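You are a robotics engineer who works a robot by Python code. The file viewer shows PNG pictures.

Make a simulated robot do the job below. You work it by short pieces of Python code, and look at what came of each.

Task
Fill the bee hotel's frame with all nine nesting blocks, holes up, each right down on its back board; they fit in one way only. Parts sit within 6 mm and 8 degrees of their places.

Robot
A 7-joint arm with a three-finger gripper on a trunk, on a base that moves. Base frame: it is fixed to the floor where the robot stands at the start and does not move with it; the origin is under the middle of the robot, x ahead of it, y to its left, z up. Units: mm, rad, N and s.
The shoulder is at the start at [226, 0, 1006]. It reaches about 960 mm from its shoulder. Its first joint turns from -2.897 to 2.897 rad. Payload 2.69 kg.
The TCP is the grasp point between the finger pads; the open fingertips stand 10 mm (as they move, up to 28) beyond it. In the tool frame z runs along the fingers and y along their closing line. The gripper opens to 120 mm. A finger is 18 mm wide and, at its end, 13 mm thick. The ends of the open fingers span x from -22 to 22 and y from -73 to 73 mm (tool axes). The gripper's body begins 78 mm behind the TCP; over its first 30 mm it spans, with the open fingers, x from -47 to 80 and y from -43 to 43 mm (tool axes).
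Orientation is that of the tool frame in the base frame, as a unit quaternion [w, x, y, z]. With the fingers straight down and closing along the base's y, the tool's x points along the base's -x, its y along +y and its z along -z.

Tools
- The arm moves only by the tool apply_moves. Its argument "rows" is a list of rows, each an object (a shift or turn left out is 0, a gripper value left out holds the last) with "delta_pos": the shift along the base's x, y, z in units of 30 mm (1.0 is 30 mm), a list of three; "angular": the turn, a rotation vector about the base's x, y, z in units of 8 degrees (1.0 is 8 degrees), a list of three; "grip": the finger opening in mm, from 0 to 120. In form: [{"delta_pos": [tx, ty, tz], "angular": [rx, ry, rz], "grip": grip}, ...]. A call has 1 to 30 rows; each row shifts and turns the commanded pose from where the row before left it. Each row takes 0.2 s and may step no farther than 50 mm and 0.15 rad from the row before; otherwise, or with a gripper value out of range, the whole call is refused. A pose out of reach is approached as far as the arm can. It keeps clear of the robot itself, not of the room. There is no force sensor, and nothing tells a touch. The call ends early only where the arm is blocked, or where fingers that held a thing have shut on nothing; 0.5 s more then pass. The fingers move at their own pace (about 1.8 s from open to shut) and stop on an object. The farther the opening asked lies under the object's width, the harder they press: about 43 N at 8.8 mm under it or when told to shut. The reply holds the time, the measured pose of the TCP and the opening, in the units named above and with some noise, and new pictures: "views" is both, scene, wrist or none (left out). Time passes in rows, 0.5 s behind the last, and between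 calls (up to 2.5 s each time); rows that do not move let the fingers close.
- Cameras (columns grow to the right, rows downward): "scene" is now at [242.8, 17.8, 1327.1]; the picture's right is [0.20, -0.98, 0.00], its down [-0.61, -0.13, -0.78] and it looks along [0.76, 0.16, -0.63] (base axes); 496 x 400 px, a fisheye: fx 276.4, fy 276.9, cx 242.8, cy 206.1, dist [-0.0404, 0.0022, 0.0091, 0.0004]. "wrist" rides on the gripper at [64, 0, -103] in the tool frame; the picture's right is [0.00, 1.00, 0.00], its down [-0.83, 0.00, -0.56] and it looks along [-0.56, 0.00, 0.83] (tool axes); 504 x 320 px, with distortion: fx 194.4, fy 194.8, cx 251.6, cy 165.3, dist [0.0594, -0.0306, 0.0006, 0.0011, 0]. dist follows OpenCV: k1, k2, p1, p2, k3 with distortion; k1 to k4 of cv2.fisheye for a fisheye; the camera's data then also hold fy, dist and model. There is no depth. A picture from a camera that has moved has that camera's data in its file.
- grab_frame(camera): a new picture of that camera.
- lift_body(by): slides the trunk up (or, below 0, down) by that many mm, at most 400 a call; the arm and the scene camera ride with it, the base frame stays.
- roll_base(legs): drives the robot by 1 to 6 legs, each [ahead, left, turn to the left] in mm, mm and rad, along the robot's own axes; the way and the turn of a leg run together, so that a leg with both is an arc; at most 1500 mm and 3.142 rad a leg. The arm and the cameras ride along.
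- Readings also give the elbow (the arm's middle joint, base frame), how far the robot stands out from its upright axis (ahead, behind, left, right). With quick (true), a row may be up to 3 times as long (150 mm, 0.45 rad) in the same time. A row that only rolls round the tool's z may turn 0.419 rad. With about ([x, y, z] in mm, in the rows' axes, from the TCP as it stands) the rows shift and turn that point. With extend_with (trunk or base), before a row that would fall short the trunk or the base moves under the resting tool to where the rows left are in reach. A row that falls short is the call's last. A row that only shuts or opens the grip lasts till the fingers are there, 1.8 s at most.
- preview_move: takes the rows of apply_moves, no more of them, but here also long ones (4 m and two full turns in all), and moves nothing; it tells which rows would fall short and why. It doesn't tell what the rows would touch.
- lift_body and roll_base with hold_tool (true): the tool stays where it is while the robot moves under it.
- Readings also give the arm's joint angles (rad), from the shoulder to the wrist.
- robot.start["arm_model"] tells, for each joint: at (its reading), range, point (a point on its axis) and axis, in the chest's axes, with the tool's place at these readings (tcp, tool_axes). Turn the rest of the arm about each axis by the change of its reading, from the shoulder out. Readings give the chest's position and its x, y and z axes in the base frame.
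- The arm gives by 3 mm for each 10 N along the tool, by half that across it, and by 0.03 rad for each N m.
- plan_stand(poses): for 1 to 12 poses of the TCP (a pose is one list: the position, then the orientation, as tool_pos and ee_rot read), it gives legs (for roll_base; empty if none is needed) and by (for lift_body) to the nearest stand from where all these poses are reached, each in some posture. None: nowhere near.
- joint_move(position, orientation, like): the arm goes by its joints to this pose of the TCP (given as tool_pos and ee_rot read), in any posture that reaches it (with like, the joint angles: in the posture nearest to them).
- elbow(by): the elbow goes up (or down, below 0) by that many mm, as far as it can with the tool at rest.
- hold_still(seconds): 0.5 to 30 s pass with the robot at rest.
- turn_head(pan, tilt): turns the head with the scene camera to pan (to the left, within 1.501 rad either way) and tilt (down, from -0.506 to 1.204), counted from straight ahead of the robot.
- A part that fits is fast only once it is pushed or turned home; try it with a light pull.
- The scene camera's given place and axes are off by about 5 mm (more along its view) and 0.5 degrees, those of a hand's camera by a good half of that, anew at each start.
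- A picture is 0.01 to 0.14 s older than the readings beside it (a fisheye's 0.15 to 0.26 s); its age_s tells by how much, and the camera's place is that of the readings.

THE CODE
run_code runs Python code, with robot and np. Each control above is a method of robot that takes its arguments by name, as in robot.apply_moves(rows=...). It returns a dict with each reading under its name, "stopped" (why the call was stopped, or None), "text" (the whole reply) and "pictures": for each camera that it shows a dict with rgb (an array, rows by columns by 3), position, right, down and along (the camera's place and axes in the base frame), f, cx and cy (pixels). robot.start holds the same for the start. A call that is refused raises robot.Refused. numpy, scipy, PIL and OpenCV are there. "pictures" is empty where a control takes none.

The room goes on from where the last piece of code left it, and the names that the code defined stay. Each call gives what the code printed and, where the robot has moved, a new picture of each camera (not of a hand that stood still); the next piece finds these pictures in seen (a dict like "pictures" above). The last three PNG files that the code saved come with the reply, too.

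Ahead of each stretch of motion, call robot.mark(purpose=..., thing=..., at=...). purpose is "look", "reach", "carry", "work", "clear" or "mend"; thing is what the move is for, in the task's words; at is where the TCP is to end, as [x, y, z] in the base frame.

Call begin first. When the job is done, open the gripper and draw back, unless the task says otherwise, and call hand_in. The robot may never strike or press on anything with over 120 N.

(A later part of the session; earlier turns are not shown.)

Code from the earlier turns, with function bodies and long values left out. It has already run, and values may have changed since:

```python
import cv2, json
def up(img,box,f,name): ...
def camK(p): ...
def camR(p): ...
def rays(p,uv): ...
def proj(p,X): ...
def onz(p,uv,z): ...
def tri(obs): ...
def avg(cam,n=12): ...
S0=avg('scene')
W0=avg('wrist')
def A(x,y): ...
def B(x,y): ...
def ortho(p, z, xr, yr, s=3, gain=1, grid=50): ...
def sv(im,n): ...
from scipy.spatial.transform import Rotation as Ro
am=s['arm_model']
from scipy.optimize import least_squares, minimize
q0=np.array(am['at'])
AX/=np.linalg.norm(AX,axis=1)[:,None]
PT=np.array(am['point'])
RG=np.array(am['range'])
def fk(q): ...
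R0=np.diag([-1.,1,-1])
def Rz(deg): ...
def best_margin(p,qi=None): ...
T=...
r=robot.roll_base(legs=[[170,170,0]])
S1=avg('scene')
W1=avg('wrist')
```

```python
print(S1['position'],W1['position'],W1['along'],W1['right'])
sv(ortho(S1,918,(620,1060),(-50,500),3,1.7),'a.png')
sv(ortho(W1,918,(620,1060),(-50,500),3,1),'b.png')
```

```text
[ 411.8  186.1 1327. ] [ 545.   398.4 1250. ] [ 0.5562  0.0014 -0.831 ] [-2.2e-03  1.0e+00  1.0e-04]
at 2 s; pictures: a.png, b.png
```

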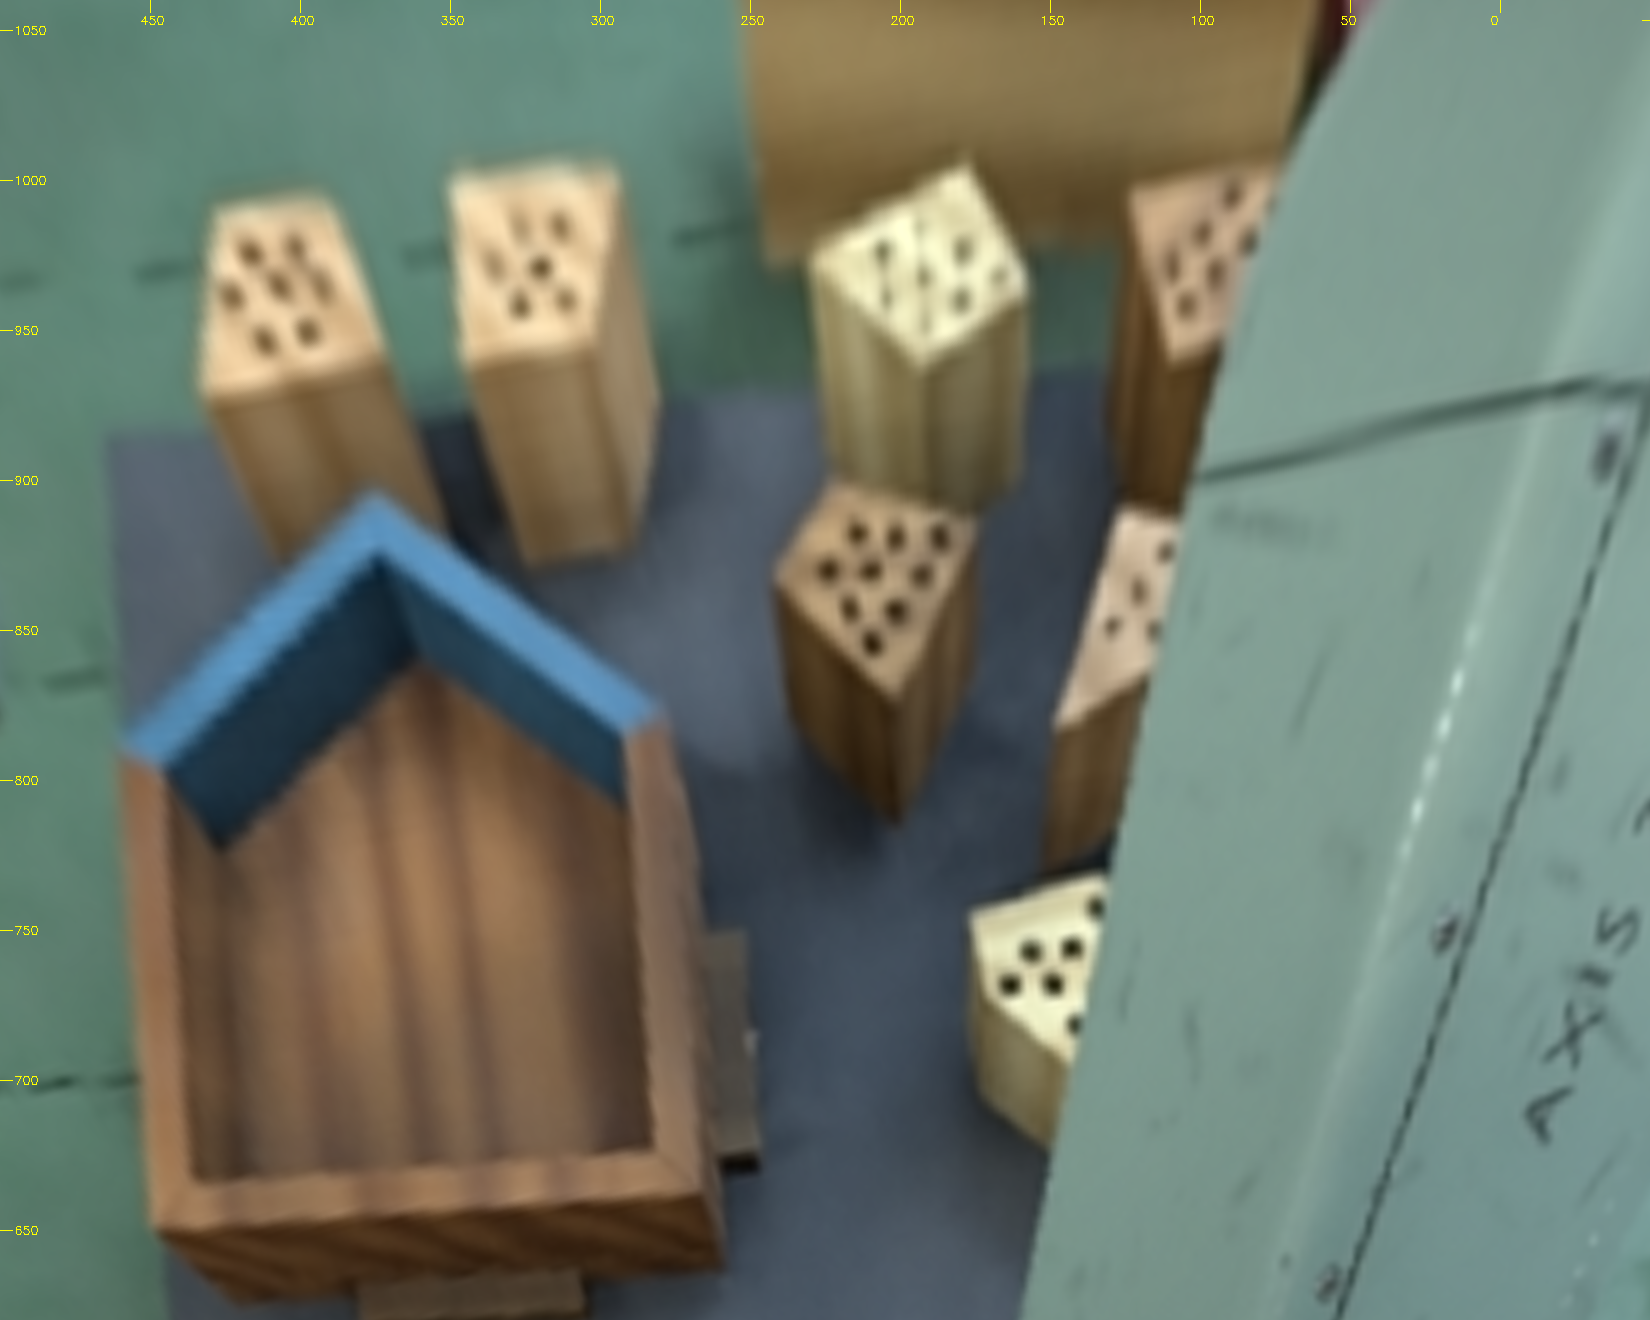

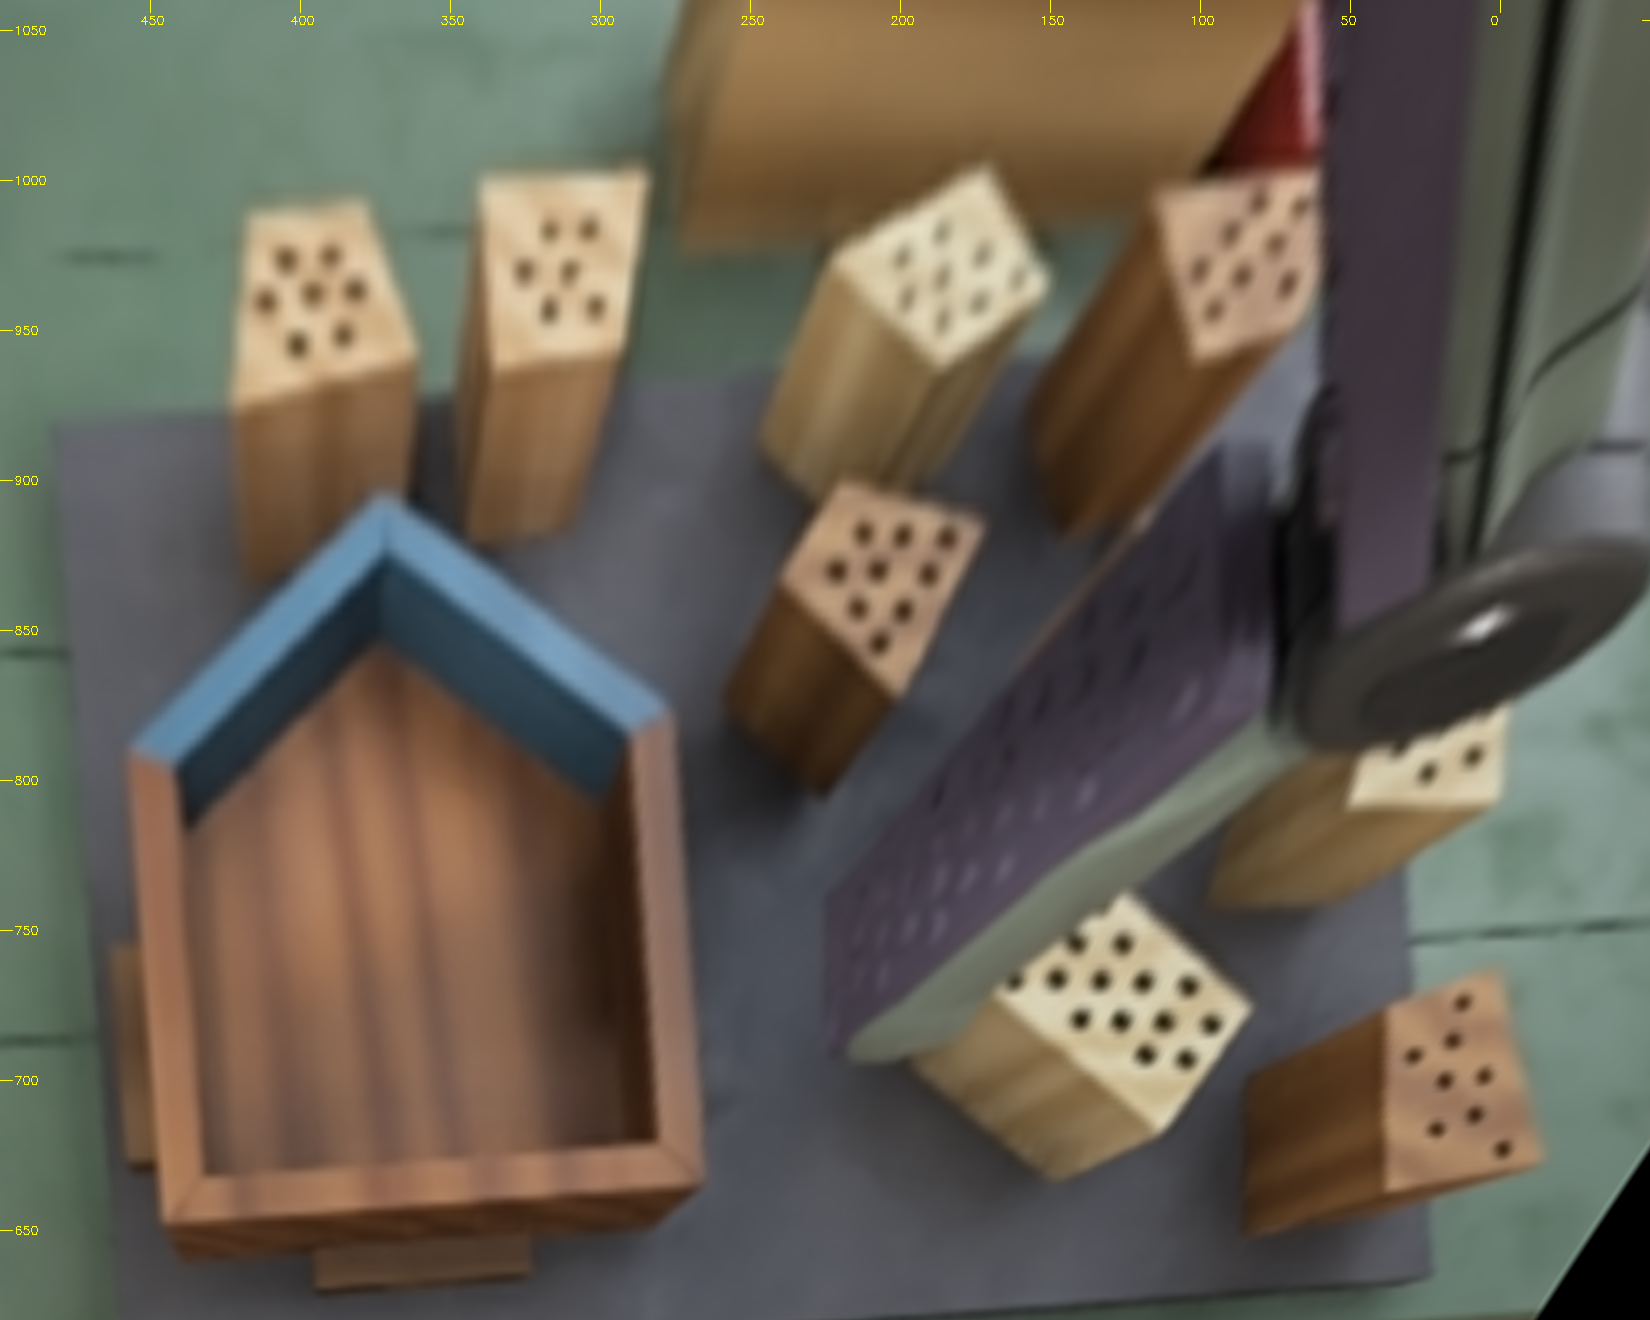

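```python
from scipy import ndimage as ndi
def O(p,pts,z,z0=918,xr1=1060,yr1=500,s=3):
    pts=np.array(pts,float); P=np.c_[xr1-(pts[:,1]+.5)/s,yr1-(pts[:,0]+.5)/s,np.full(len(pts),z0)]
    o=p['position']; return (o+(P-o)*((z-o[2])/(z0-o[2])))[:,:2]
H0={'A':(W0,[(1088,893),(1022,937),(1063,933),(1109,933),(1000,970),(1044,969),(1088,970),(1131,972),(1177,975),(1067,1010),(1108,1012),(1152,1013),(1200,1014),(1133,1045),(1174,1051)],[(962,903),(1092,858),(1243,995),(1148,1125),(972,980)]),
'B':(W0,[(1450,990),(1441,1028),(1400,1044),(1433,1071),(1471,1064),(1462,1104),(1424,1117),(1491,1137)],[(1372,998),(1478,955),(1535,1155),(1377,1183)]),
'C':(W0,[(1386,682),(1429,673),(1470,657),(1464,692),(1418,710),(1381,727),(1455,738),(1411,757)],[(1375,615),(1500,628),(1482,787),(1330,795)]),
'D':(W0,[(1162,526),(1203,537),(1132,567),(1177,572),(1106,600),(1150,608)],[(1115,483),(1247,510),(1232,598),(1047,710)]),
'E':(W1,[(864,533),(902,536),(947,538),(836,571),(877,571),(929,574),(858,608),(904,611),(879,643)],[(843,478),(987,520),(900,695),(783,580)]),
'F':(W1,[(1260,202),(1301,206),(1231,234),(1276,245),(1200,271),(1243,276),(1288,286),(1213,312)],[(1155,190),(1355,165),(1300,325),(1198,365)]),
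'G':(W1,[(942,233),(904,258),(982,256),(942,279),(1019,279),(907,299),(980,303),(943,322)],[(833,258),(988,162),(1050,285),(942,368)]),
'H':(W1,[(551,231),(588,229),(525,271),(569,271),(550,311),(596,308)],[(481,175),(650,170),(620,352),(495,370)]),
'I':(W1,[(287,260),(331,256),(265,301),(314,293),(356,290),(297,345),(344,336)],[(248,213),(366,201),(418,362),(232,405)])}
def dog(p):
    if 'dog' not in p:
        g=np.log(p['rgb'].mean(2)+10); p['dog']=ndi.gaussian_filter(g,.6)-ndi.gaussian_filter(g,1.6)
    return p['dog']
def samp(im,uv,order=3): return ndi.map_coordinates(im,[uv[...,1],uv[...,0]],order=order,mode='nearest')
for k,(p,h,v) in H0.items():
    q=S0 if p is W0 else S1
    best=[]
    for z in np.arange(905,945,1.):
        P=np.c_[O(p,h,z),np.full(len(h),z)]
        for dx in (-3,-2,-1,0,1,2,3):
            best.append((samp(dog(q),proj(q,P+[dx,0,0]),1).mean().round(3),z,dx))
    print(k,sorted(best)[:3])
```

```text
A [(np.float32(-0.238), np.float64(920.0), 1), (np.float32(-0.236), np.float64(921.0), 1), (np.float32(-0.231), np.float64(920.0), 2)]
B [(np.float32(-0.193), np.float64(920.0), 1), (np.float32(-0.182), np.float64(919.0), 1), (np.float32(-0.174), np.float64(920.0), 0)]
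C [(np.float32(-0.131), np.float64(922.0), 2), (np.float32(-0.123), np.float64(922.0), 1), (np.float32(-0.121), np.float64(923.0), 2)]
D [(np.float32(-0.052), np.float64(928.0), 3), (np.float32(-0.05), np.float64(927.0), 2), (np.float32(-0.05), np.float64(927.0), 3)]
E [(np.float32(-0.321), np.float64(922.0), 0), (np.float32(-0.318), np.float64(922.0), -1), (np.float32(-0.315), np.float64(921.0), 0)]
F [(np.float32(-0.115), np.float64(931.0), 0), (np.float32(-0.114), np.float64(930.0), 0), (np.float32(-0.106), np.float64(930.0), 1)]
G [(np.float32(-0.088), np.float64(928.0), 0), (np.float32(-0.088), np.float64(929.0), 0), (np.float32(-0.087), np.float64(928.0), 1)]
H [(np.float32(-0.164), np.float64(934.0), 0), (np.float32(-0.16), np.float64(935.0), 0), (np.float32(-0.158), np.float64(934.0), 1)]
I [(np.float32(-0.182), np.float64(940.0), 0), (np.float32(-0.176), np.float64(939.0), -1), (np.float32(-0.176), np.float64(939.0), 0)]
at 2 s; pictures: none, as the robot has not moved
```

```python
Z={'A':920,'B':919,'C':922,'D':927,'E':922,'F':930,'G':928,'H':934,'I':940}
def area(P): return .5*np.sum(P[:,0]*np.roll(P[:,1],-1)-P[:,1]*np.roll(P[:,0],-1))
def ccw(P): return P if area(P)>0 else P[::-1].copy()
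def cen(P):
    c=P[:,0]*np.roll(P[:,1],-1)-P[:,1]*np.roll(P[:,0],-1); return ((P+np.roll(P,-1,0))*c[:,None]).sum(0)/(3*c.sum())
def desc(P):
    e=np.roll(P,-1,0)-P; L=np.linalg.norm(e,axis=1); a=np.degrees(np.arctan2(e[:,1],e[:,0])); ang=180-(a-np.roll(a,1))%360
    return ' '.join(f'<{i}:{ang[i]:.1f}> {L[i]:.1f}' for i in range(len(P)))+f' area {area(P):.0f}'
BL={k:dict(z=float(Z[k]),V=ccw(O(p,v,Z[k])),H=O(p,h,Z[k])) for k,(p,h,v) in H0.items()}
for k in 'ABCD': BL[k]['V']+=[-3,-3]; BL[k]['H']+=[-3,-3]
FR=ccw(O(W1,[(203,1177),(660,1142),(628,735),(386,552),(174,767)],924))
for k in BL: print(k,desc(BL[k]['V']),cen(BL[k]['V']).round())
print(desc(FR),FR.round(1),sum(area(b['V']) for b in BL.values()))
try:
    import shapely; print('shapely')
except Exception as e: print(e)
```

```text
A <0:136.9> 75.6 <1:86.7> 53.3 <2:96.1> 67.6 <3:118.7> 45.6 <4:101.7> 25.7 area 4500 [728. 131.]
B <0:81.5> 53.3 <1:84.1> 69.1 <2:83.8> 38.0 <3:110.5> 61.5 area 2928 [696.  16.]
C <0:73.0> 50.1 <1:99.5> 52.7 <2:89.5> 41.4 <3:98.1> 61.1 area 2554 [815.  26.]
D <0:42.1> 70.1 <1:130.9> 28.9 <2:91.9> 43.7 <3:95.1> 76.8 area 2440 [850. 117.]
E <0:104.0> 54.0 <1:71.9> 64.4 <2:79.8> 49.4 <3:104.2> 39.0 area 2586 [865. 208.]
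F <0:82.4> 35.2 <1:130.4> 54.4 <2:63.9> 64.8 <3:83.3> 57.9 area 2591 [960.  95.]
G <0:97.2> 44.0 <1:100.8> 44.5 <2:85.0> 58.9 <3:77.0> 50.1 area 2401 [958. 190.]
H <0:85.9> 40.1 <1:107.6> 58.5 <2:78.9> 53.6 <3:87.6> 62.0 area 2780 [952. 317.]
I <0:72.2> 59.4 <1:85.1> 52.7 <2:102.1> 36.9 <3:100.6> 60.0 area 2647 [932. 395.]
<0:89.7> 150.0 <1:89.9> 133.6 <2:131.6> 99.3 <3:97.5> 98.8 <4:131.4> 134.5 area 24909 [[665.3 431.6]
 [676.7 282. ]
 [810.  292.4]
 [869.9 371.7]
 [799.5 441. ]] 25425.920647378338
No module named 'shapely'
at 2 s; pictures: none, as the robot has not moved
```

```python
import time
def R2(a): c,s_=np.cos(a),np.sin(a); return np.array([[c,-s_],[s_,c]])
def lines(P):
    e=np.roll(P,-1,0)-P; e=e/np.linalg.norm(e,axis=1)[:,None]; n=np.c_[e[:,1],-e[:,0]]; return e,n,(n*P).sum(1)
def grow(P,g):
    e,n,d=lines(P); d=d+g
    return np.array([np.linalg.solve([n[i-1],n[i]],[d[i-1],d[i]]) for i in range(len(P))])
def inter(P,Q):
    out=[tuple(p) for p in P]
    for i in range(len(Q)):
        ax,ay=Q[i-1]; bx,by=Q[i]; inp=out; out=[]
        if not inp: return 0.
        px,py=inp[-1]; dp=(bx-ax)*(py-ay)-(by-ay)*(px-ax)
        for qx,qy in inp:
            dq=(bx-ax)*(qy-ay)-(by-ay)*(qx-ax)
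            if (dp>=0)!=(dq>=0):
                t=dp/(dp-dq); out.append((px+t*(qx-px),py+t*(qy-py)))
            if dq>=0: out.append((qx,qy))
            px,py,dp=qx,qy,dq
    return .5*sum(out[i-1][0]*out[i][1]-out[i-1][1]*out[i][0] for i in range(len(out)))
def corners(FR,placed):
    # directed edges with free space on the left
    E=[(FR[i],FR[(i+1)%len(FR)]) for i in range(len(FR))]
    for P in placed: E+=[(P[(i+1)%len(P)],P[i]) for i in range(len(P))]
    Ls=[lines(P) for P in placed]; Lf=lines(FR); out=[]
    for a0,a1 in E:
        la=np.linalg.norm(a1-a0); da=(a1-a0)/la
        for b0,b1 in E:
            lb=np.linalg.norm(b1-b0); db=(b1-b0)/lb; cr=da[0]*db[1]-da[1]*db[0]
            if cr<.45: continue
            t,u=np.linalg.solve(np.array([da,-db]).T,b0-a0)
            if not(6<t<la+6 and -6<u<lb-6): continue
            c=a0+t*da; ok=True
            for pt in (c+(db-da)*7,c+db*10-da*4,c+db*4-da*10):
                if (Lf[1]@pt-Lf[2]).max()>0 or any((n@pt-d).max()<0 for e,n,d in Ls): ok=False;break
            if ok: out.append((c,da,db,np.arccos(-da@db)))
    return out
def solve(FR,SH,beam=120,seed=None):
    st=[(0,{})]; FRl=FR.tolist()
    for depth in range(len(SH)):
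        new=[]
        for sc,pl in st:
            cs=corners(FR,list(pl.values()))
            if not cs: continue
            c,da,db,ang=min(cs,key=lambda c:np.linalg.norm(c[0]-seed))
            pls=[Q.tolist() for Q in pl.values()]
            for k,P in SH.items():
                if k in pl: continue
                e,_,_=lines(P)
                for i in range(len(P)):
                    pa=np.arccos(-e[i-1]@e[i]); df=np.degrees(ang-pa)
                    a=np.arctan2(db[1],db[0])-np.arctan2(e[i,1],e[i,0])
                    if abs(df)<9: a+=np.radians(df)/2; pen=df**2*.8
                    elif df>36: pen=15
                    else: continue
                    Q=(P-P[i])@R2(a).T+c; Ql=Q.tolist()
                    ov=area(Q)-inter(Ql,FRl)+sum(inter(Ql,X) for X in pls)
                    if ov<250: new.append((sc+ov+pen,{**pl,k:Q}))
        new.sort(key=lambda t:t[0]); st=new[:beam]
        if not st: print('dead at',depth); break
    return st
def drawsol(FR,pl,s=3):
    im=np.full((240*s,200*s,3),255,np.uint8)
    f=lambda P:np.c_[(460-P[:,1])*s,(890-P[:,0])*s].astype(np.int32)
    cv2.polylines(im,[f(FR)],True,(0,0,0),1,cv2.LINE_AA)
    for k,P in pl.items():
        cv2.polylines(im,[f(P)],True,(200,0,0),1,cv2.LINE_AA); c=cen(P); cv2.putText(im,k,tuple(int(v) for v in f(c[None])[0]),0,.8,(0,0,200),2)
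        for i,p in enumerate(P): cv2.putText(im,str(i),tuple(int(v) for v in f((p*.78+c*.22)[None])[0]+[-4,4]),0,.4,(0,120,0),1)
    return im
SH={k:grow(b['V'],-.6) for k,b in BL.items()}
ims=[]
for sd in (0,1,3):
    t=time.time(); st=solve(FR,SH,300,FR[sd]); print([round(x[0]) for x in st[:6]],time.time()-t)
    if st: ims.append(drawsol(FR,st[0][1])); globals()['st%d'%sd]=st
if ims: sv(np.hstack(ims),'a.png')
```

```text
dead at 8
[] 6.359838008880615
dead at 8
[] 6.816623210906982
dead at 8
[] 4.5010411739349365
at 2 s; pictures: none, as the robot has not moved
```

```python
def solve(FR,SH,beam=120,seed=None,lim=250,tol=9):
    st=[(0,{})]; FRl=FR.tolist(); hist=[]
    for depth in range(len(SH)):
        new=[]
        for sc,pl in st:
            cs=corners(FR,list(pl.values()))
            if not cs: continue
            c,da,db,ang=min(cs,key=lambda c:np.linalg.norm(c[0]-seed)+(100 if c[3]>2.0 else 0))
            pls=[Q.tolist() for Q in pl.values()]
            for k,P in SH.items():
                if k in pl: continue
                e,_,_=lines(P)
                for i in range(len(P)):
                    pa=np.arccos(-e[i-1]@e[i]); df=np.degrees(ang-pa)
                    a=np.arctan2(db[1],db[0])-np.arctan2(e[i,1],e[i,0])
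                    if abs(df)<tol: a+=np.radians(df)/2; pen=df**2*.8
                    elif df>36: pen=40
                    else: continue
                    Q=(P-P[i])@R2(a).T+c; Ql=Q.tolist()
                    ov=area(Q)-inter(Ql,FRl)+sum(inter(Ql,X) for X in pls)
                    if ov<lim:
                        G=grow(Q,3); Gl=G.tolist(); con=area(G)-inter(Gl,FRl)+sum(inter(Gl,X) for X in pls)-ov
                        new.append((sc+ov+pen-.3*con,{**pl,k:Q}))
        new.sort(key=lambda t:t[0])
        if not new: print('dead at',depth); break
        st=new[:beam]
    return st
ims=[]
for sd in (0,1,3):
    t=time.time(); st=solve(FR,SH,700,FR[sd],400); print([round(x[0]) for x in st[:6]],time.time()-t)
    ims.append(np.vstack([drawsol(FR,x[1],2) for x in (st*2)[:2]])); globals()['st%d'%sd]=st
sv(np.hstack(ims),'a.png')
```

```text
[-274, -249, -242, -191, -147, -74] 18.44331192970276
[-257, -20, 104, 148] 19.792384386062622
[-303, -198, -193, -188, -179, -175] 19.534534692764282
at 2 s; pictures: a.png
```

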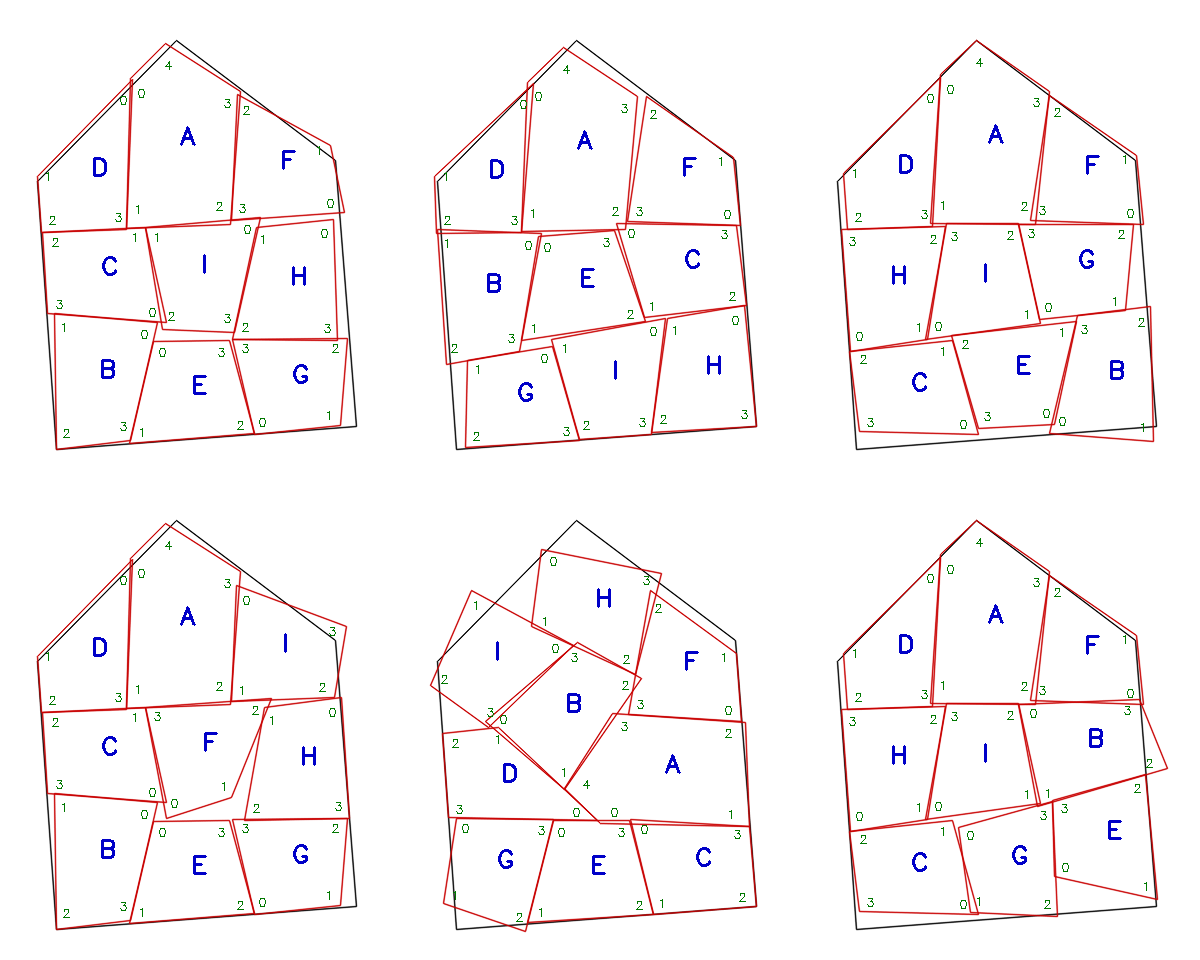

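```python
CMD=dict(p=np.array([608.3,400.5,1145.5]),yaw=0.,g=120)
LOG=[]
def mkrows(way,vmax=42,wmax=8.2,grips=None,blend=25):
    # way: list of (pos,yaw); smooth path through them, corners rounded
    P=np.array([np.r_[CMD['p'],CMD['yaw']]]+[np.r_[p,y] for p,y in way],float)
    def dur(a,b): return max(np.linalg.norm(b[:3]-a[:3])/vmax,abs(b[3]-a[3])/wmax)
    D=[P[0]]
    for i in range(1,len(P)-1):
        l0=np.linalg.norm(P[i,:3]-P[i-1,:3]); l1=np.linalg.norm(P[i+1,:3]-P[i,:3])
        a=P[i]+(P[i-1]-P[i])*min(.45,blend/max(l0,1e-6)); b=P[i]+(P[i+1]-P[i])*min(.45,blend/max(l1,1e-6))
        D+=[(1-t)**2*a+2*t*(1-t)*P[i]+t*t*b for t in np.linspace(0,1,9)]
    D=np.array(D+[P[-1]]); T=np.r_[0,np.cumsum([dur(D[i],D[i+1]) for i in range(len(D)-1)])]
    n=1
    while True:
        w=np.minimum(1,np.minimum((np.arange(n)+1)/2.2,(n-np.arange(n))/2.6))
        if w.sum()>=T[-1]: break
        n+=1
    t=np.r_[0,np.cumsum(w)]/w.sum()*T[-1]
    Q=np.array([np.interp(t,T,D[:,j]) for j in range(4)]).T; Q[-1]=P[-1]; Q[0]=P[0]
    d=np.diff(Q,axis=0)
    return [{'delta_pos':(x[:3]/30).tolist(),'angular':[0,0,float(x[3]/8)]} for x in d],Q
def go(way,grip=None,grip_at=0,**kw):
    rows,Q=mkrows(way,**kw)
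    if grip is not None:
        for r_ in rows[min(grip_at,len(rows)-1):]: r_['grip']=float(grip)
    for i in range(0,len(rows),30):
        r=robot.apply_moves(rows=rows[i:i+30])
        if r['stopped']: print('STOPPED',r['text']); break
    if grip is not None: CMD['g']=grip
    CMD['p']=Q[-1,:3].copy(); CMD['yaw']=Q[-1,3]; rep(r); return r
def rep(r):
    global LAST; LAST=r
    q=r['ee_rot']; Rm=Ro.from_quat([q[1],q[2],q[3],q[0]]).as_matrix()
    LOG.append((CMD['p'].copy(),CMD['yaw'],r))
    print('t',r['clock'],'cmd',CMD['p'].round(1),round(CMD['yaw'],1),'err',(np.array(r['tool_pos'])-CMD['p']).round(1),Ro.from_matrix(Rm@(Rz(CMD['yaw'])@R0).T).as_rotvec(degrees=True).round(2),'w',r['gripper_width'],'q',r['joint angles'],'elb',r['elbow'],r['trunk travel left (down, up)'])
def prev(way,**kw):
    rows,Q=mkrows(way,**kw); print(len(rows),robot.preview_move(rows=rows[:30])['text'])
VW={'S0':S0,'W0':W0,'S1':S1,'W1':W1}
def snap(name,cam='wrist',n=8):
    p=avg(cam,n); p['cmd']=(CMD['p'].copy(),CMD['yaw']); p['rd']=LAST; VW[name]=p; return p
print(tri([(S0,(239.5,93)),(S1,(290,113))]))
prev([([745,362,1065],0),([885,345,1035],0),([865,135,1035],0),([728,131,1000],0)])
robot.mark(purpose='look',thing="bee hotel's frame",at=[745,362,1065])
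r=go([([745,362,1065],0)]); W2=snap('W2'); S2=snap('S2','scene'); print(W2['position'],W2['right'],W2['along'],S2['position'],S2['right'],S1['right'])
```

```text
(array([1090.57758592,  202.50384365, 1092.74874741]), [array([ 0.2, -0.4]), array([-0.2,  0.5])])
17 every row is in reach
t 3.8 cmd [ 745.  362. 1065.] 0.0 err [ 2.3 -1.9  0.2] [0.   0.11 0.  ] w 119.8 q [0.513, 1.953, -1.054, 1.817, -1.037, 1.934, -1.635] elb [695.6, 35.0, 1156.4] [-583.0, 30.0]
[ 683.9  360.3 1170.4] [-2.1e-03  1.0e+00 -5.0e-04] [ 5.541e-01  8.000e-04 -8.324e-01] [ 411.7  186.2 1327.2] [ 0.2003 -0.9797  0.    ] [ 2.004e-01 -9.797e-01  1.000e-04]
at 4 s; pictures: scene, wrist
```

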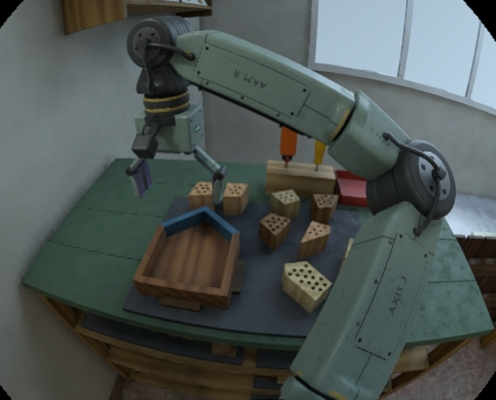

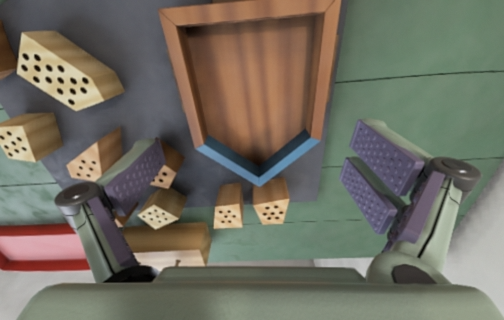

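```python
robot.mark(purpose='look',thing="nesting blocks",at=[915,320,1030])
r=go([([915,320,1030],0)]); W3=snap('W3'); S3=snap('S3','scene'); print(W3['position'],W3['right'],W3['along'])
sv(ortho(W3,932,(780,1040),(0,460),3.5,1),'b.png')
```

```text
t 5.4 cmd [ 915.  320. 1030.] 0.0 err [ 1.6 -1.1 -0.1] [0.11 0.23 0.  ] w 119.8 q [0.454, 1.913, -1.281, 1.365, -1.272, 1.911, -2.128] elb [714.5, 51.7, 1136.2] [-583.0, 30.0]
[ 853.4  319.  1134.5] [-0.0047  1.      0.002 ] [ 0.5527  0.0042 -0.8333]
at 5 s; pictures: scene, wrist, b.png
```

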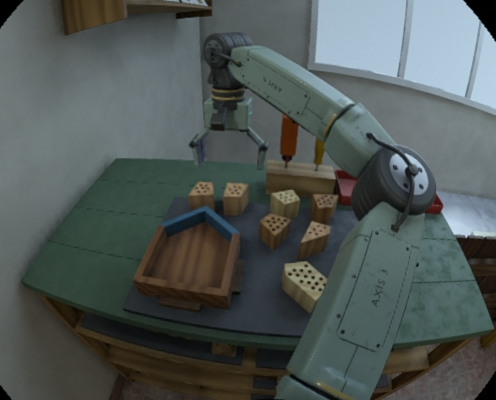

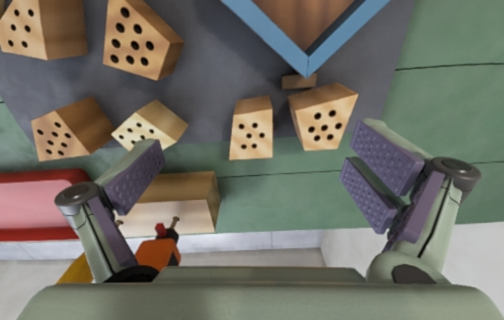

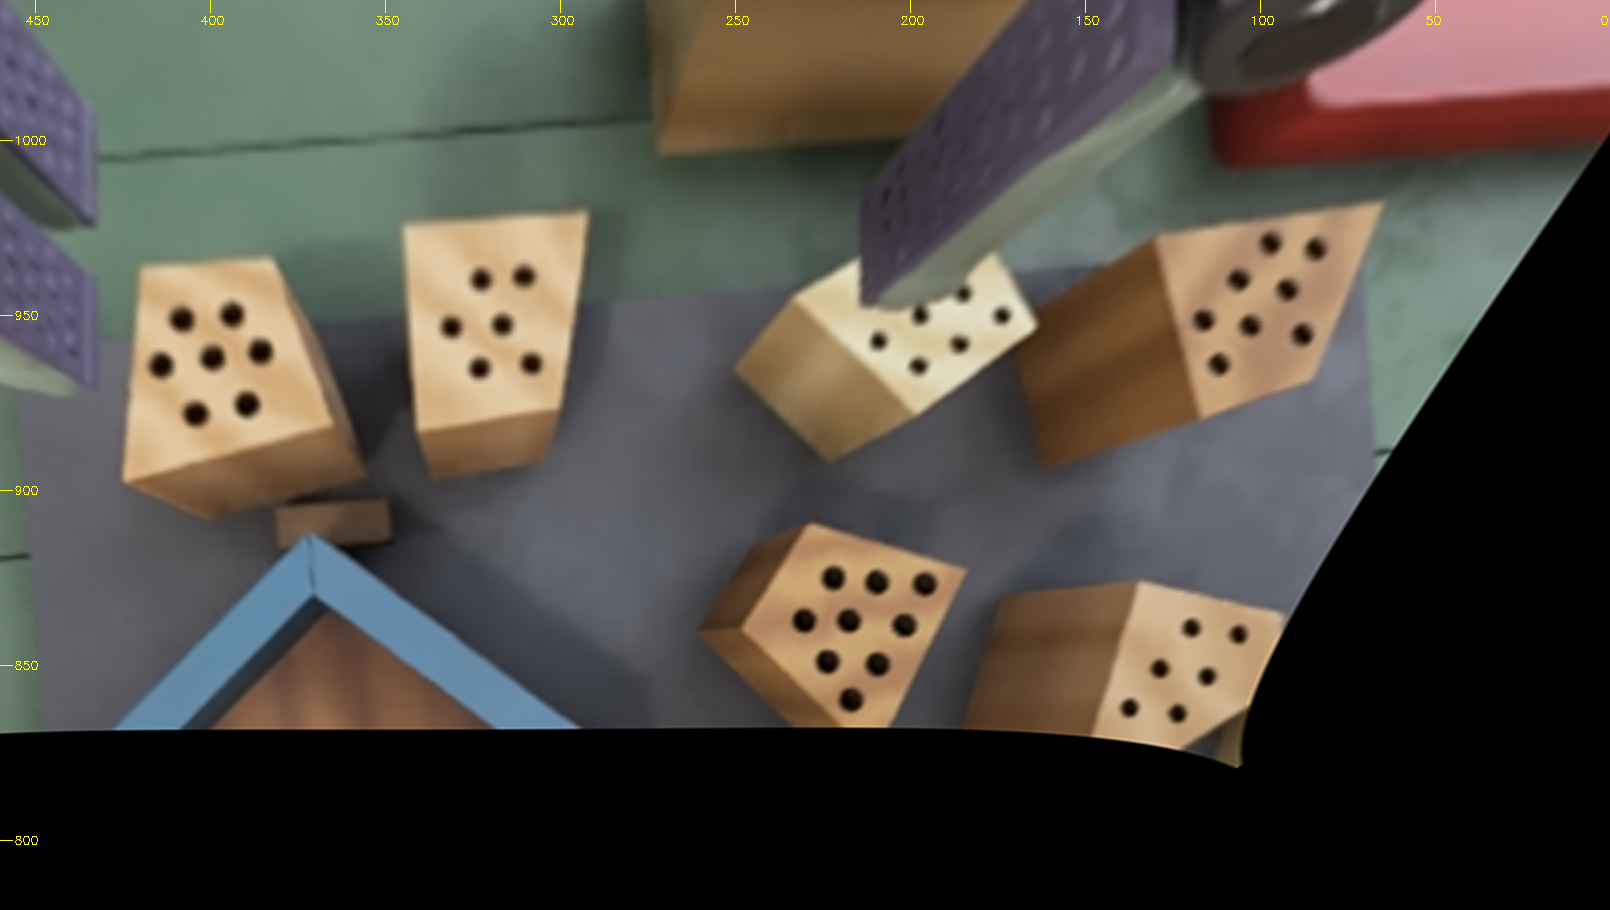

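```python
robot.mark(purpose='look',thing="nesting blocks",at=[855,135,1025])
r=go([([855,135,1025],0)]); W4=snap('W4'); S4=snap('S4','scene'); print(W4['position'],W4['right'],W4['along'])
sv(ortho(W4,926,(760,1020),(-30,430),3.5,1),'b.png')
```

```text
t 7.3 cmd [ 855.  135. 1025.] 0.0 err [-0.6  1.4 -0.6] [0.11 0.11 0.  ] w 119.8 q [1.005, 1.932, -1.21, 1.707, -1.145, 1.852, -2.313] elb [600.4, -96.4, 1146.7] [-583.0, 30.0]
[ 790.8  135.2 1129.4] [-0.0037  1.      0.0014] [ 0.5566  0.0032 -0.8308]
at 7 s; pictures: scene, wrist, b.png
```

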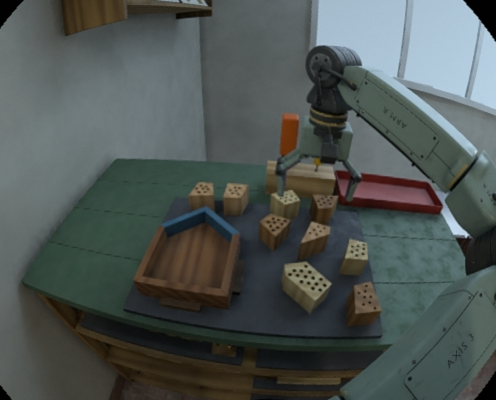

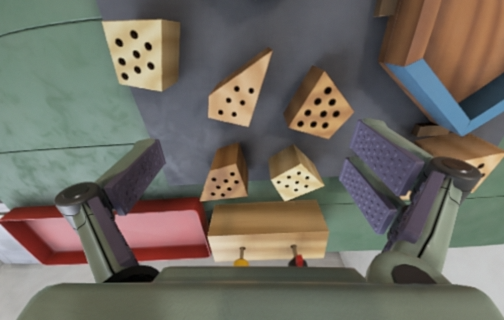

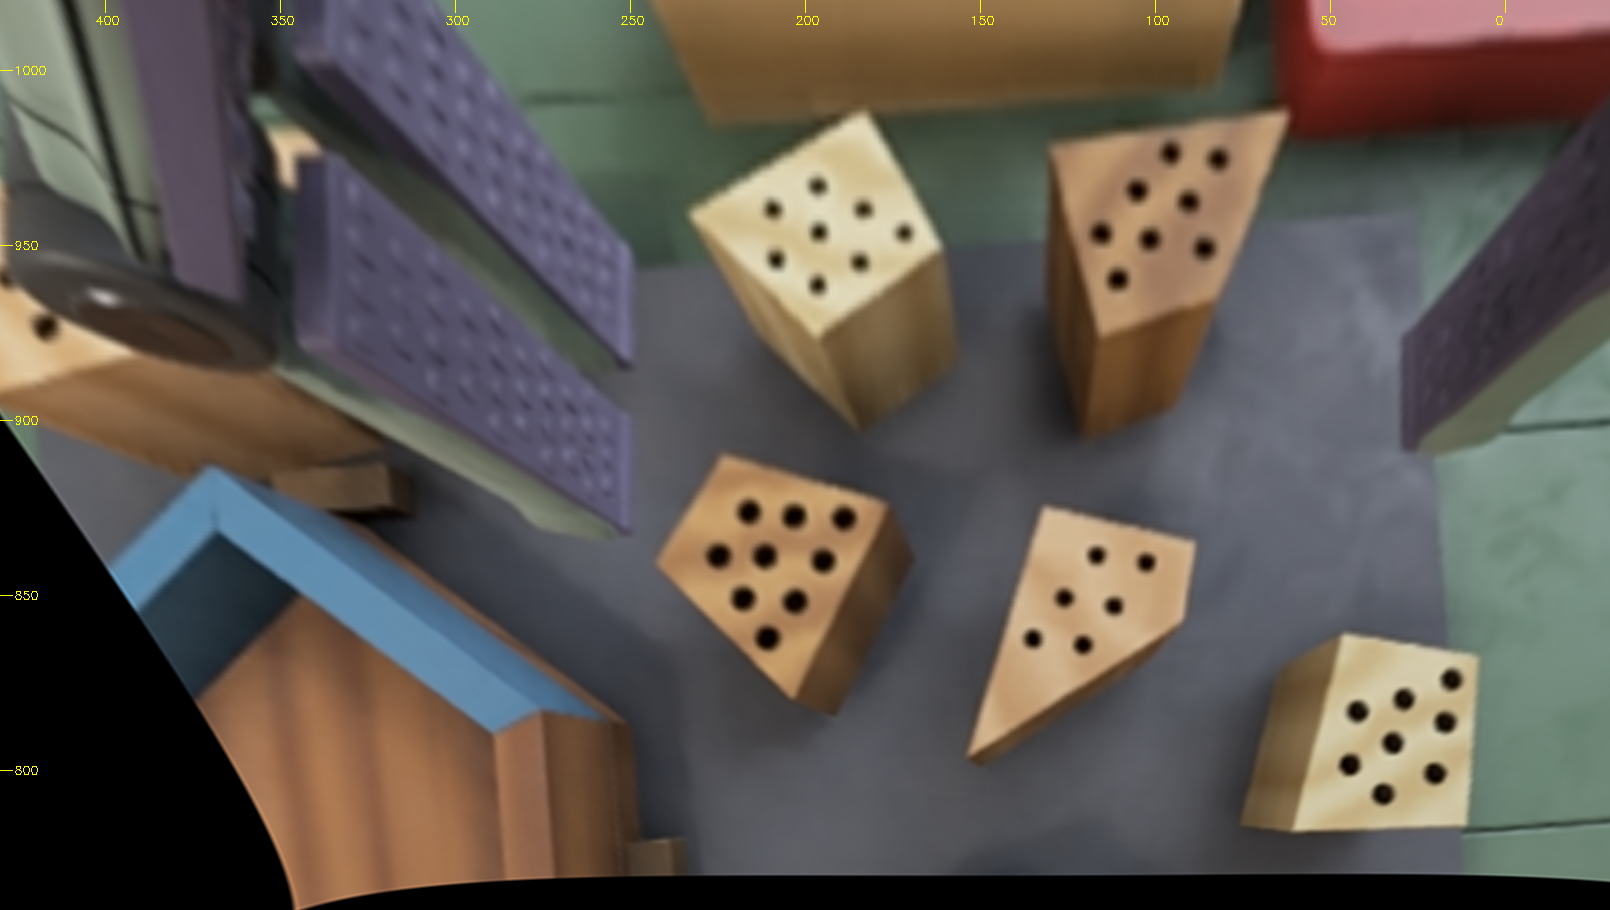

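```python
import copy
def camrays(p,uv): return rays(p,uv)@camR(p)
def corrected(p,d):  # d: t(3) in cam axes, rot(3) deg in cam axes
    R=camR(p); q=dict(p); q['position']=p['position']+R@d[:3]; Rn=R@Ro.from_rotvec(d[3:6],degrees=True).as_matrix()
    q['right'],q['down'],q['along']=Rn.T; return q
def hidden(o,P,prisms,m=0.):
    h=np.zeros(len(P),bool); D=o-P; D=D/np.linalg.norm(D,axis=1)[:,None]
    for V,z0,z1 in prisms:
        e,n,d=lines(V); N=np.r_[np.c_[n,np.zeros(len(n))],[[0,0,1],[0,0,-1]]]; dd=np.r_[d,z1,-z0]+m
        a=dd-P@N.T; b=D@N.T
        with np.errstate(divide='ignore',invalid='ignore'): t=a/b
        tin=np.where(b<0,t,-1e9).max(1); tout=np.where(b>0,t,1e9).min(1)
        h|=(tout>np.maximum(tin,0)+.3)
    return h
def edgemeas(p,a,b,rng=2.5,step=2.5,trim=2.5,test=None,thr=5):
    ua,ub=proj(p,[a,b]); L=np.linalg.norm(ub-ua)
    if L<2*trim+1 or L>900: return None
    n=max(1,int((L-2*trim)/step)); t=(trim+(np.arange(n)+.5)/n*(L-2*trim))/L
    P=a+(b-a)*t[:,None]; u=proj(p,P); tg=proj(p,P+(b-a)*1e-3)-u; tg/=np.linalg.norm(tg,axis=1)[:,None]; nr=np.c_[-tg[:,1],tg[:,0]]
    H,W=p['rgb'].shape[:2]; c=(P-p['position'])@camR(p)
    ok=(u[:,0]>3)&(u[:,0]<W-4)&(u[:,1]>3)&(u[:,1]<H-4)&(np.hypot(c[:,0],c[:,1])<1.6*c[:,2])
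    if 'mask' in p: ok&=~(samp(p['mask'].astype(float),u,0)>0)
    if test is not None: ok&=test(P)
    if not ok.any(): return None
    P,u,tg,nr=P[ok],u[ok],tg[ok],nr[ok]
    if 'spl' not in p: p['spl']=[ndi.spline_filter(p['rgb'][...,c].astype(float)) for c in range(3)]
    s_=np.arange(-rng-1.5,rng+1.51,.125)
    U=u[:,None,None]+nr[:,None,None]*s_[None,:,None,None]+tg[:,None,None]*np.linspace(-1.2,1.2,4)[None,None,:,None]
    pr=np.stack([ndi.map_coordinates(im,[U[...,1],U[...,0]],order=3,prefilter=False,mode='nearest').mean(2) for im in p['spl']],-1)
    g=np.linalg.norm(ndi.gaussian_filter1d(pr,3.5,axis=1,order=1),axis=2)*8
    gi=g[:,12:-12]; k=gi.argmax(1); ok=(k>0)&(k<gi.shape[1]-1)&(gi.max(1)>thr); k=k+12; i=np.arange(len(k))
    y0,y1,y2=g[i,k-1],g[i,k],g[i,k+1]; off=s_[k]+.125*.5*(y0-y2)/np.minimum(y0-2*y1+y2,-1e-9)
    sg=np.sign(pr[i,k+6].mean(1)-pr[i,k-6].mean(1))
    if not ok.any(): return None
    um=(u+nr*off[:,None])[ok]
    return dict(u=um,r0=camrays(p,um),r1=camrays(p,um+nr[ok]),g=y1[ok],sg=sg[ok],off=off[ok],P=P[ok])
def holemeas(p,P,rad=3.):
    u=proj(p,P); out=[]; g=p['rgb'].mean(2); H,W=g.shape; c=(P-p['position'])@camR(p)
    gx=np.arange(-5,5.01,.4); X,Y=np.meshgrid(gx,gx); Rr=np.hypot(X,Y)
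    for i in range(len(P)):
        if not(5<u[i,0]<W-6 and 5<u[i,1]<H-6) or np.hypot(*c[i,:2])>1.6*c[i,2]: continue
        if 'mask' in p and p['mask'][int(u[i,1]),int(u[i,0])]: continue
        Q=P[i].copy(); good=True
        J=proj(p,[Q+[1,0,0],Q+[0,1,0]])-u[i]; uc=u[i].copy()
        for it in range(8):
            v=samp(g,uc+X[...,None]*J[0]+Y[...,None]*J[1],1); bg=np.median(v[(Rr>4.2)&(Rr<5)]); mn=v[Rr<4].min()
            if bg-mn<.15*bg: good=False;break
            w=np.clip((bg-v)/(bg-mn)-.3,0,.4)*(Rr<4.8); dx,dy=(w*X).sum()/w.sum(),(w*Y).sum()/w.sum(); uc+=dx*J[0]+dy*J[1]
        if good and np.linalg.norm(uc-u[i])<4*np.linalg.norm(J,axis=1).max(): out.append((i,uc))
    return out
def polymask(polys,shape):
    m=np.zeros(shape,np.uint8)
    for P in polys: cv2.fillPoly(m,[np.array(P,np.int32)],1)
    return ndi.binary_dilation(m,iterations=3)
MW=polymask([[(138,140),(160,138),(167,163),(126,216),(118,212),(140,266),(100,290),(54,200),(66,184),(97,181)],[(358,118),(385,120),(432,157),(482,165),(440,290),(365,270),(384,236),(339,183),(344,157),(351,157),(349,145)],[(0,266),(504,266),(504,320),(0,320)]],(320,504))
for k in ('W0','W1','W2','W3','W4'): VW[k]['mask']=MW
arm0=[[(100,137),(115,140),(153,168),(155,215),(140,222),(128,182)],[(345,178),(425,170),(380,400),(265,400),(300,280),(325,205)]]
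S0['mask']=S1['mask']=polymask(arm0,(400,496))
S2['mask']=polymask([[(192,150),(228,165),(224,205),(212,205),(208,175)],[(372,215),(445,210),(360,400),(280,400),(290,365),(345,260)]],(400,496))
S3['mask']=polymask([[(362,215),(425,200),(355,400),(275,400),(288,365),(340,250)]],(400,496))
S4['mask']=polymask([[(275,160),(290,155),(287,196),(275,196)],[(345,165),(362,175),(352,202),(344,200)],[(440,280),(496,270),(496,400),(335,400)]],(400,496))
# re-seed from the close views
def seed(k,p,v,h,z,z0,xr1,yr1): BL[k]=dict(z=float(z),V=ccw(O(p,v,z,z0,xr1,yr1,3.5)),H=O(p,h,z,z0,xr1,yr1,3.5))
seed('C',W4,[(1343,633),(1478,656),(1467,826),(1294,831)],[(1357,711),(1404,699),(1451,680),(1445,722),(1393,743),(1350,764),(1435,774),(1383,794)],926,926,1020,430)
seed('D',W4,[(1044,506),(1196,542),(1184,620),(967,757)],[(1096,555),(1146,563),(1064,598),(1114,606),(1033,638),(1083,645)],928,926,1020,430)
seed('E',W4,[(723,455),(888,503),(793,697),(656,562)],[(749,512),(794,516),(843,518),(718,556),(765,556),(823,561),(743,598),(795,602),(767,638)],924,926,1020,430)
seed('F',W4,[(1050,147),(1289,110),(1213,299),(1101,337)],[(1171,153),(1218,159),(1137,190),(1189,202),(1101,234),(1150,239),(1205,249),(1118,279)],931,926,1020,430)
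seed('G',W4,[(690,213),(866,110),(942,246),(818,337)],[(818,186),(773,209),(863,209),(819,232),(904,233),(776,259),(860,262),(818,285)],928,926,1020,430)
seed('H',W3,[(403,225),(589,211),(558,408),(418,431)],[(481,279),(524,276),(451,327),(502,324),(480,368),(531,363)],935,932,1040,460)
seed('I',W3,[(141,266),(272,258),(333,427),(123,481)],[(182,319),(232,314),(161,365),(212,357),(260,351),(196,414),(247,404)],940,932,1040,460)
for k in 'CDEFGHI':
    p=W3 if k in 'HI' else W4; o=p['position']; out=[]
    for n in ('W1','W2','W3','W4'):
        if VW[n] is p: continue
        best=[]
        for z in np.arange(910,950,.5):
            P=np.c_[BL[k]['H'],np.full(len(BL[k]['H']),BL[k]['z'])]; P=o+(P-o)*(z-o[2])/(BL[k]['z']-o[2])
            best.append((float(samp(dog(VW[n]),proj(VW[n],P),1).mean().round(2)),float(z)))
        out.append((n,np.round(min(best),2).tolist()))
    print(k,out,desc(BL[k]['V']))
```

```text
C [('W1', [-0.14, 930.0]), ('W2', [-0.39, 927.5]), ('W3', [-0.03, 945.0])] <0:74.4> 49.4 <1:95.4> 48.7 <2:96.0> 39.1 <3:94.2> 58.3 area 2335
D [('W1', [-0.03, 949.5]), ('W2', [-0.28, 932.0]), ('W3', [-0.76, 929.5])] <0:40.7> 72.6 <1:131.0> 22.3 <2:94.6> 44.2 <3:93.7> 74.3 area 2249
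E [('W1', [-0.28, 925.5]), ('W2', [-0.1, 925.0]), ('W3', [-0.53, 924.0])] <0:102.5> 55.5 <1:71.5> 62.3 <2:80.1> 49.6 <3:105.8> 36.4 area 2509
F [('W1', [-0.13, 935.5]), ('W2', [-0.06, 942.0]), ('W3', [-0.65, 932.0])] <0:86.3> 33.0 <1:130.6> 56.8 <2:59.3> 67.4 <3:83.8> 54.8 area 2547
G [('W1', [-0.07, 930.5]), ('W2', [-0.22, 931.0]), ('W3', [-0.55, 929.0])] <0:99.6> 43.5 <1:97.1> 44.1 <2:88.9> 57.7 <3:74.4> 50.4 area 2353
H [('W1', [-0.18, 937.5]), ('W2', [-0.35, 937.0]), ('W4', [-0.03, 942.5])] <0:84.8> 39.9 <1:108.3> 56.1 <2:76.8> 52.5 <3:90.1> 58.1 area 2591
I [('W1', [-0.24, 939.0]), ('W2', [-0.51, 939.5]), ('W4', [-0.13, 936.5])] <0:70.8> 59.5 <1:84.6> 49.3 <2:106.4> 36.0 <3:98.3> 59.2 area 2516
at 7 s; pictures: none, as the robot has not moved
```

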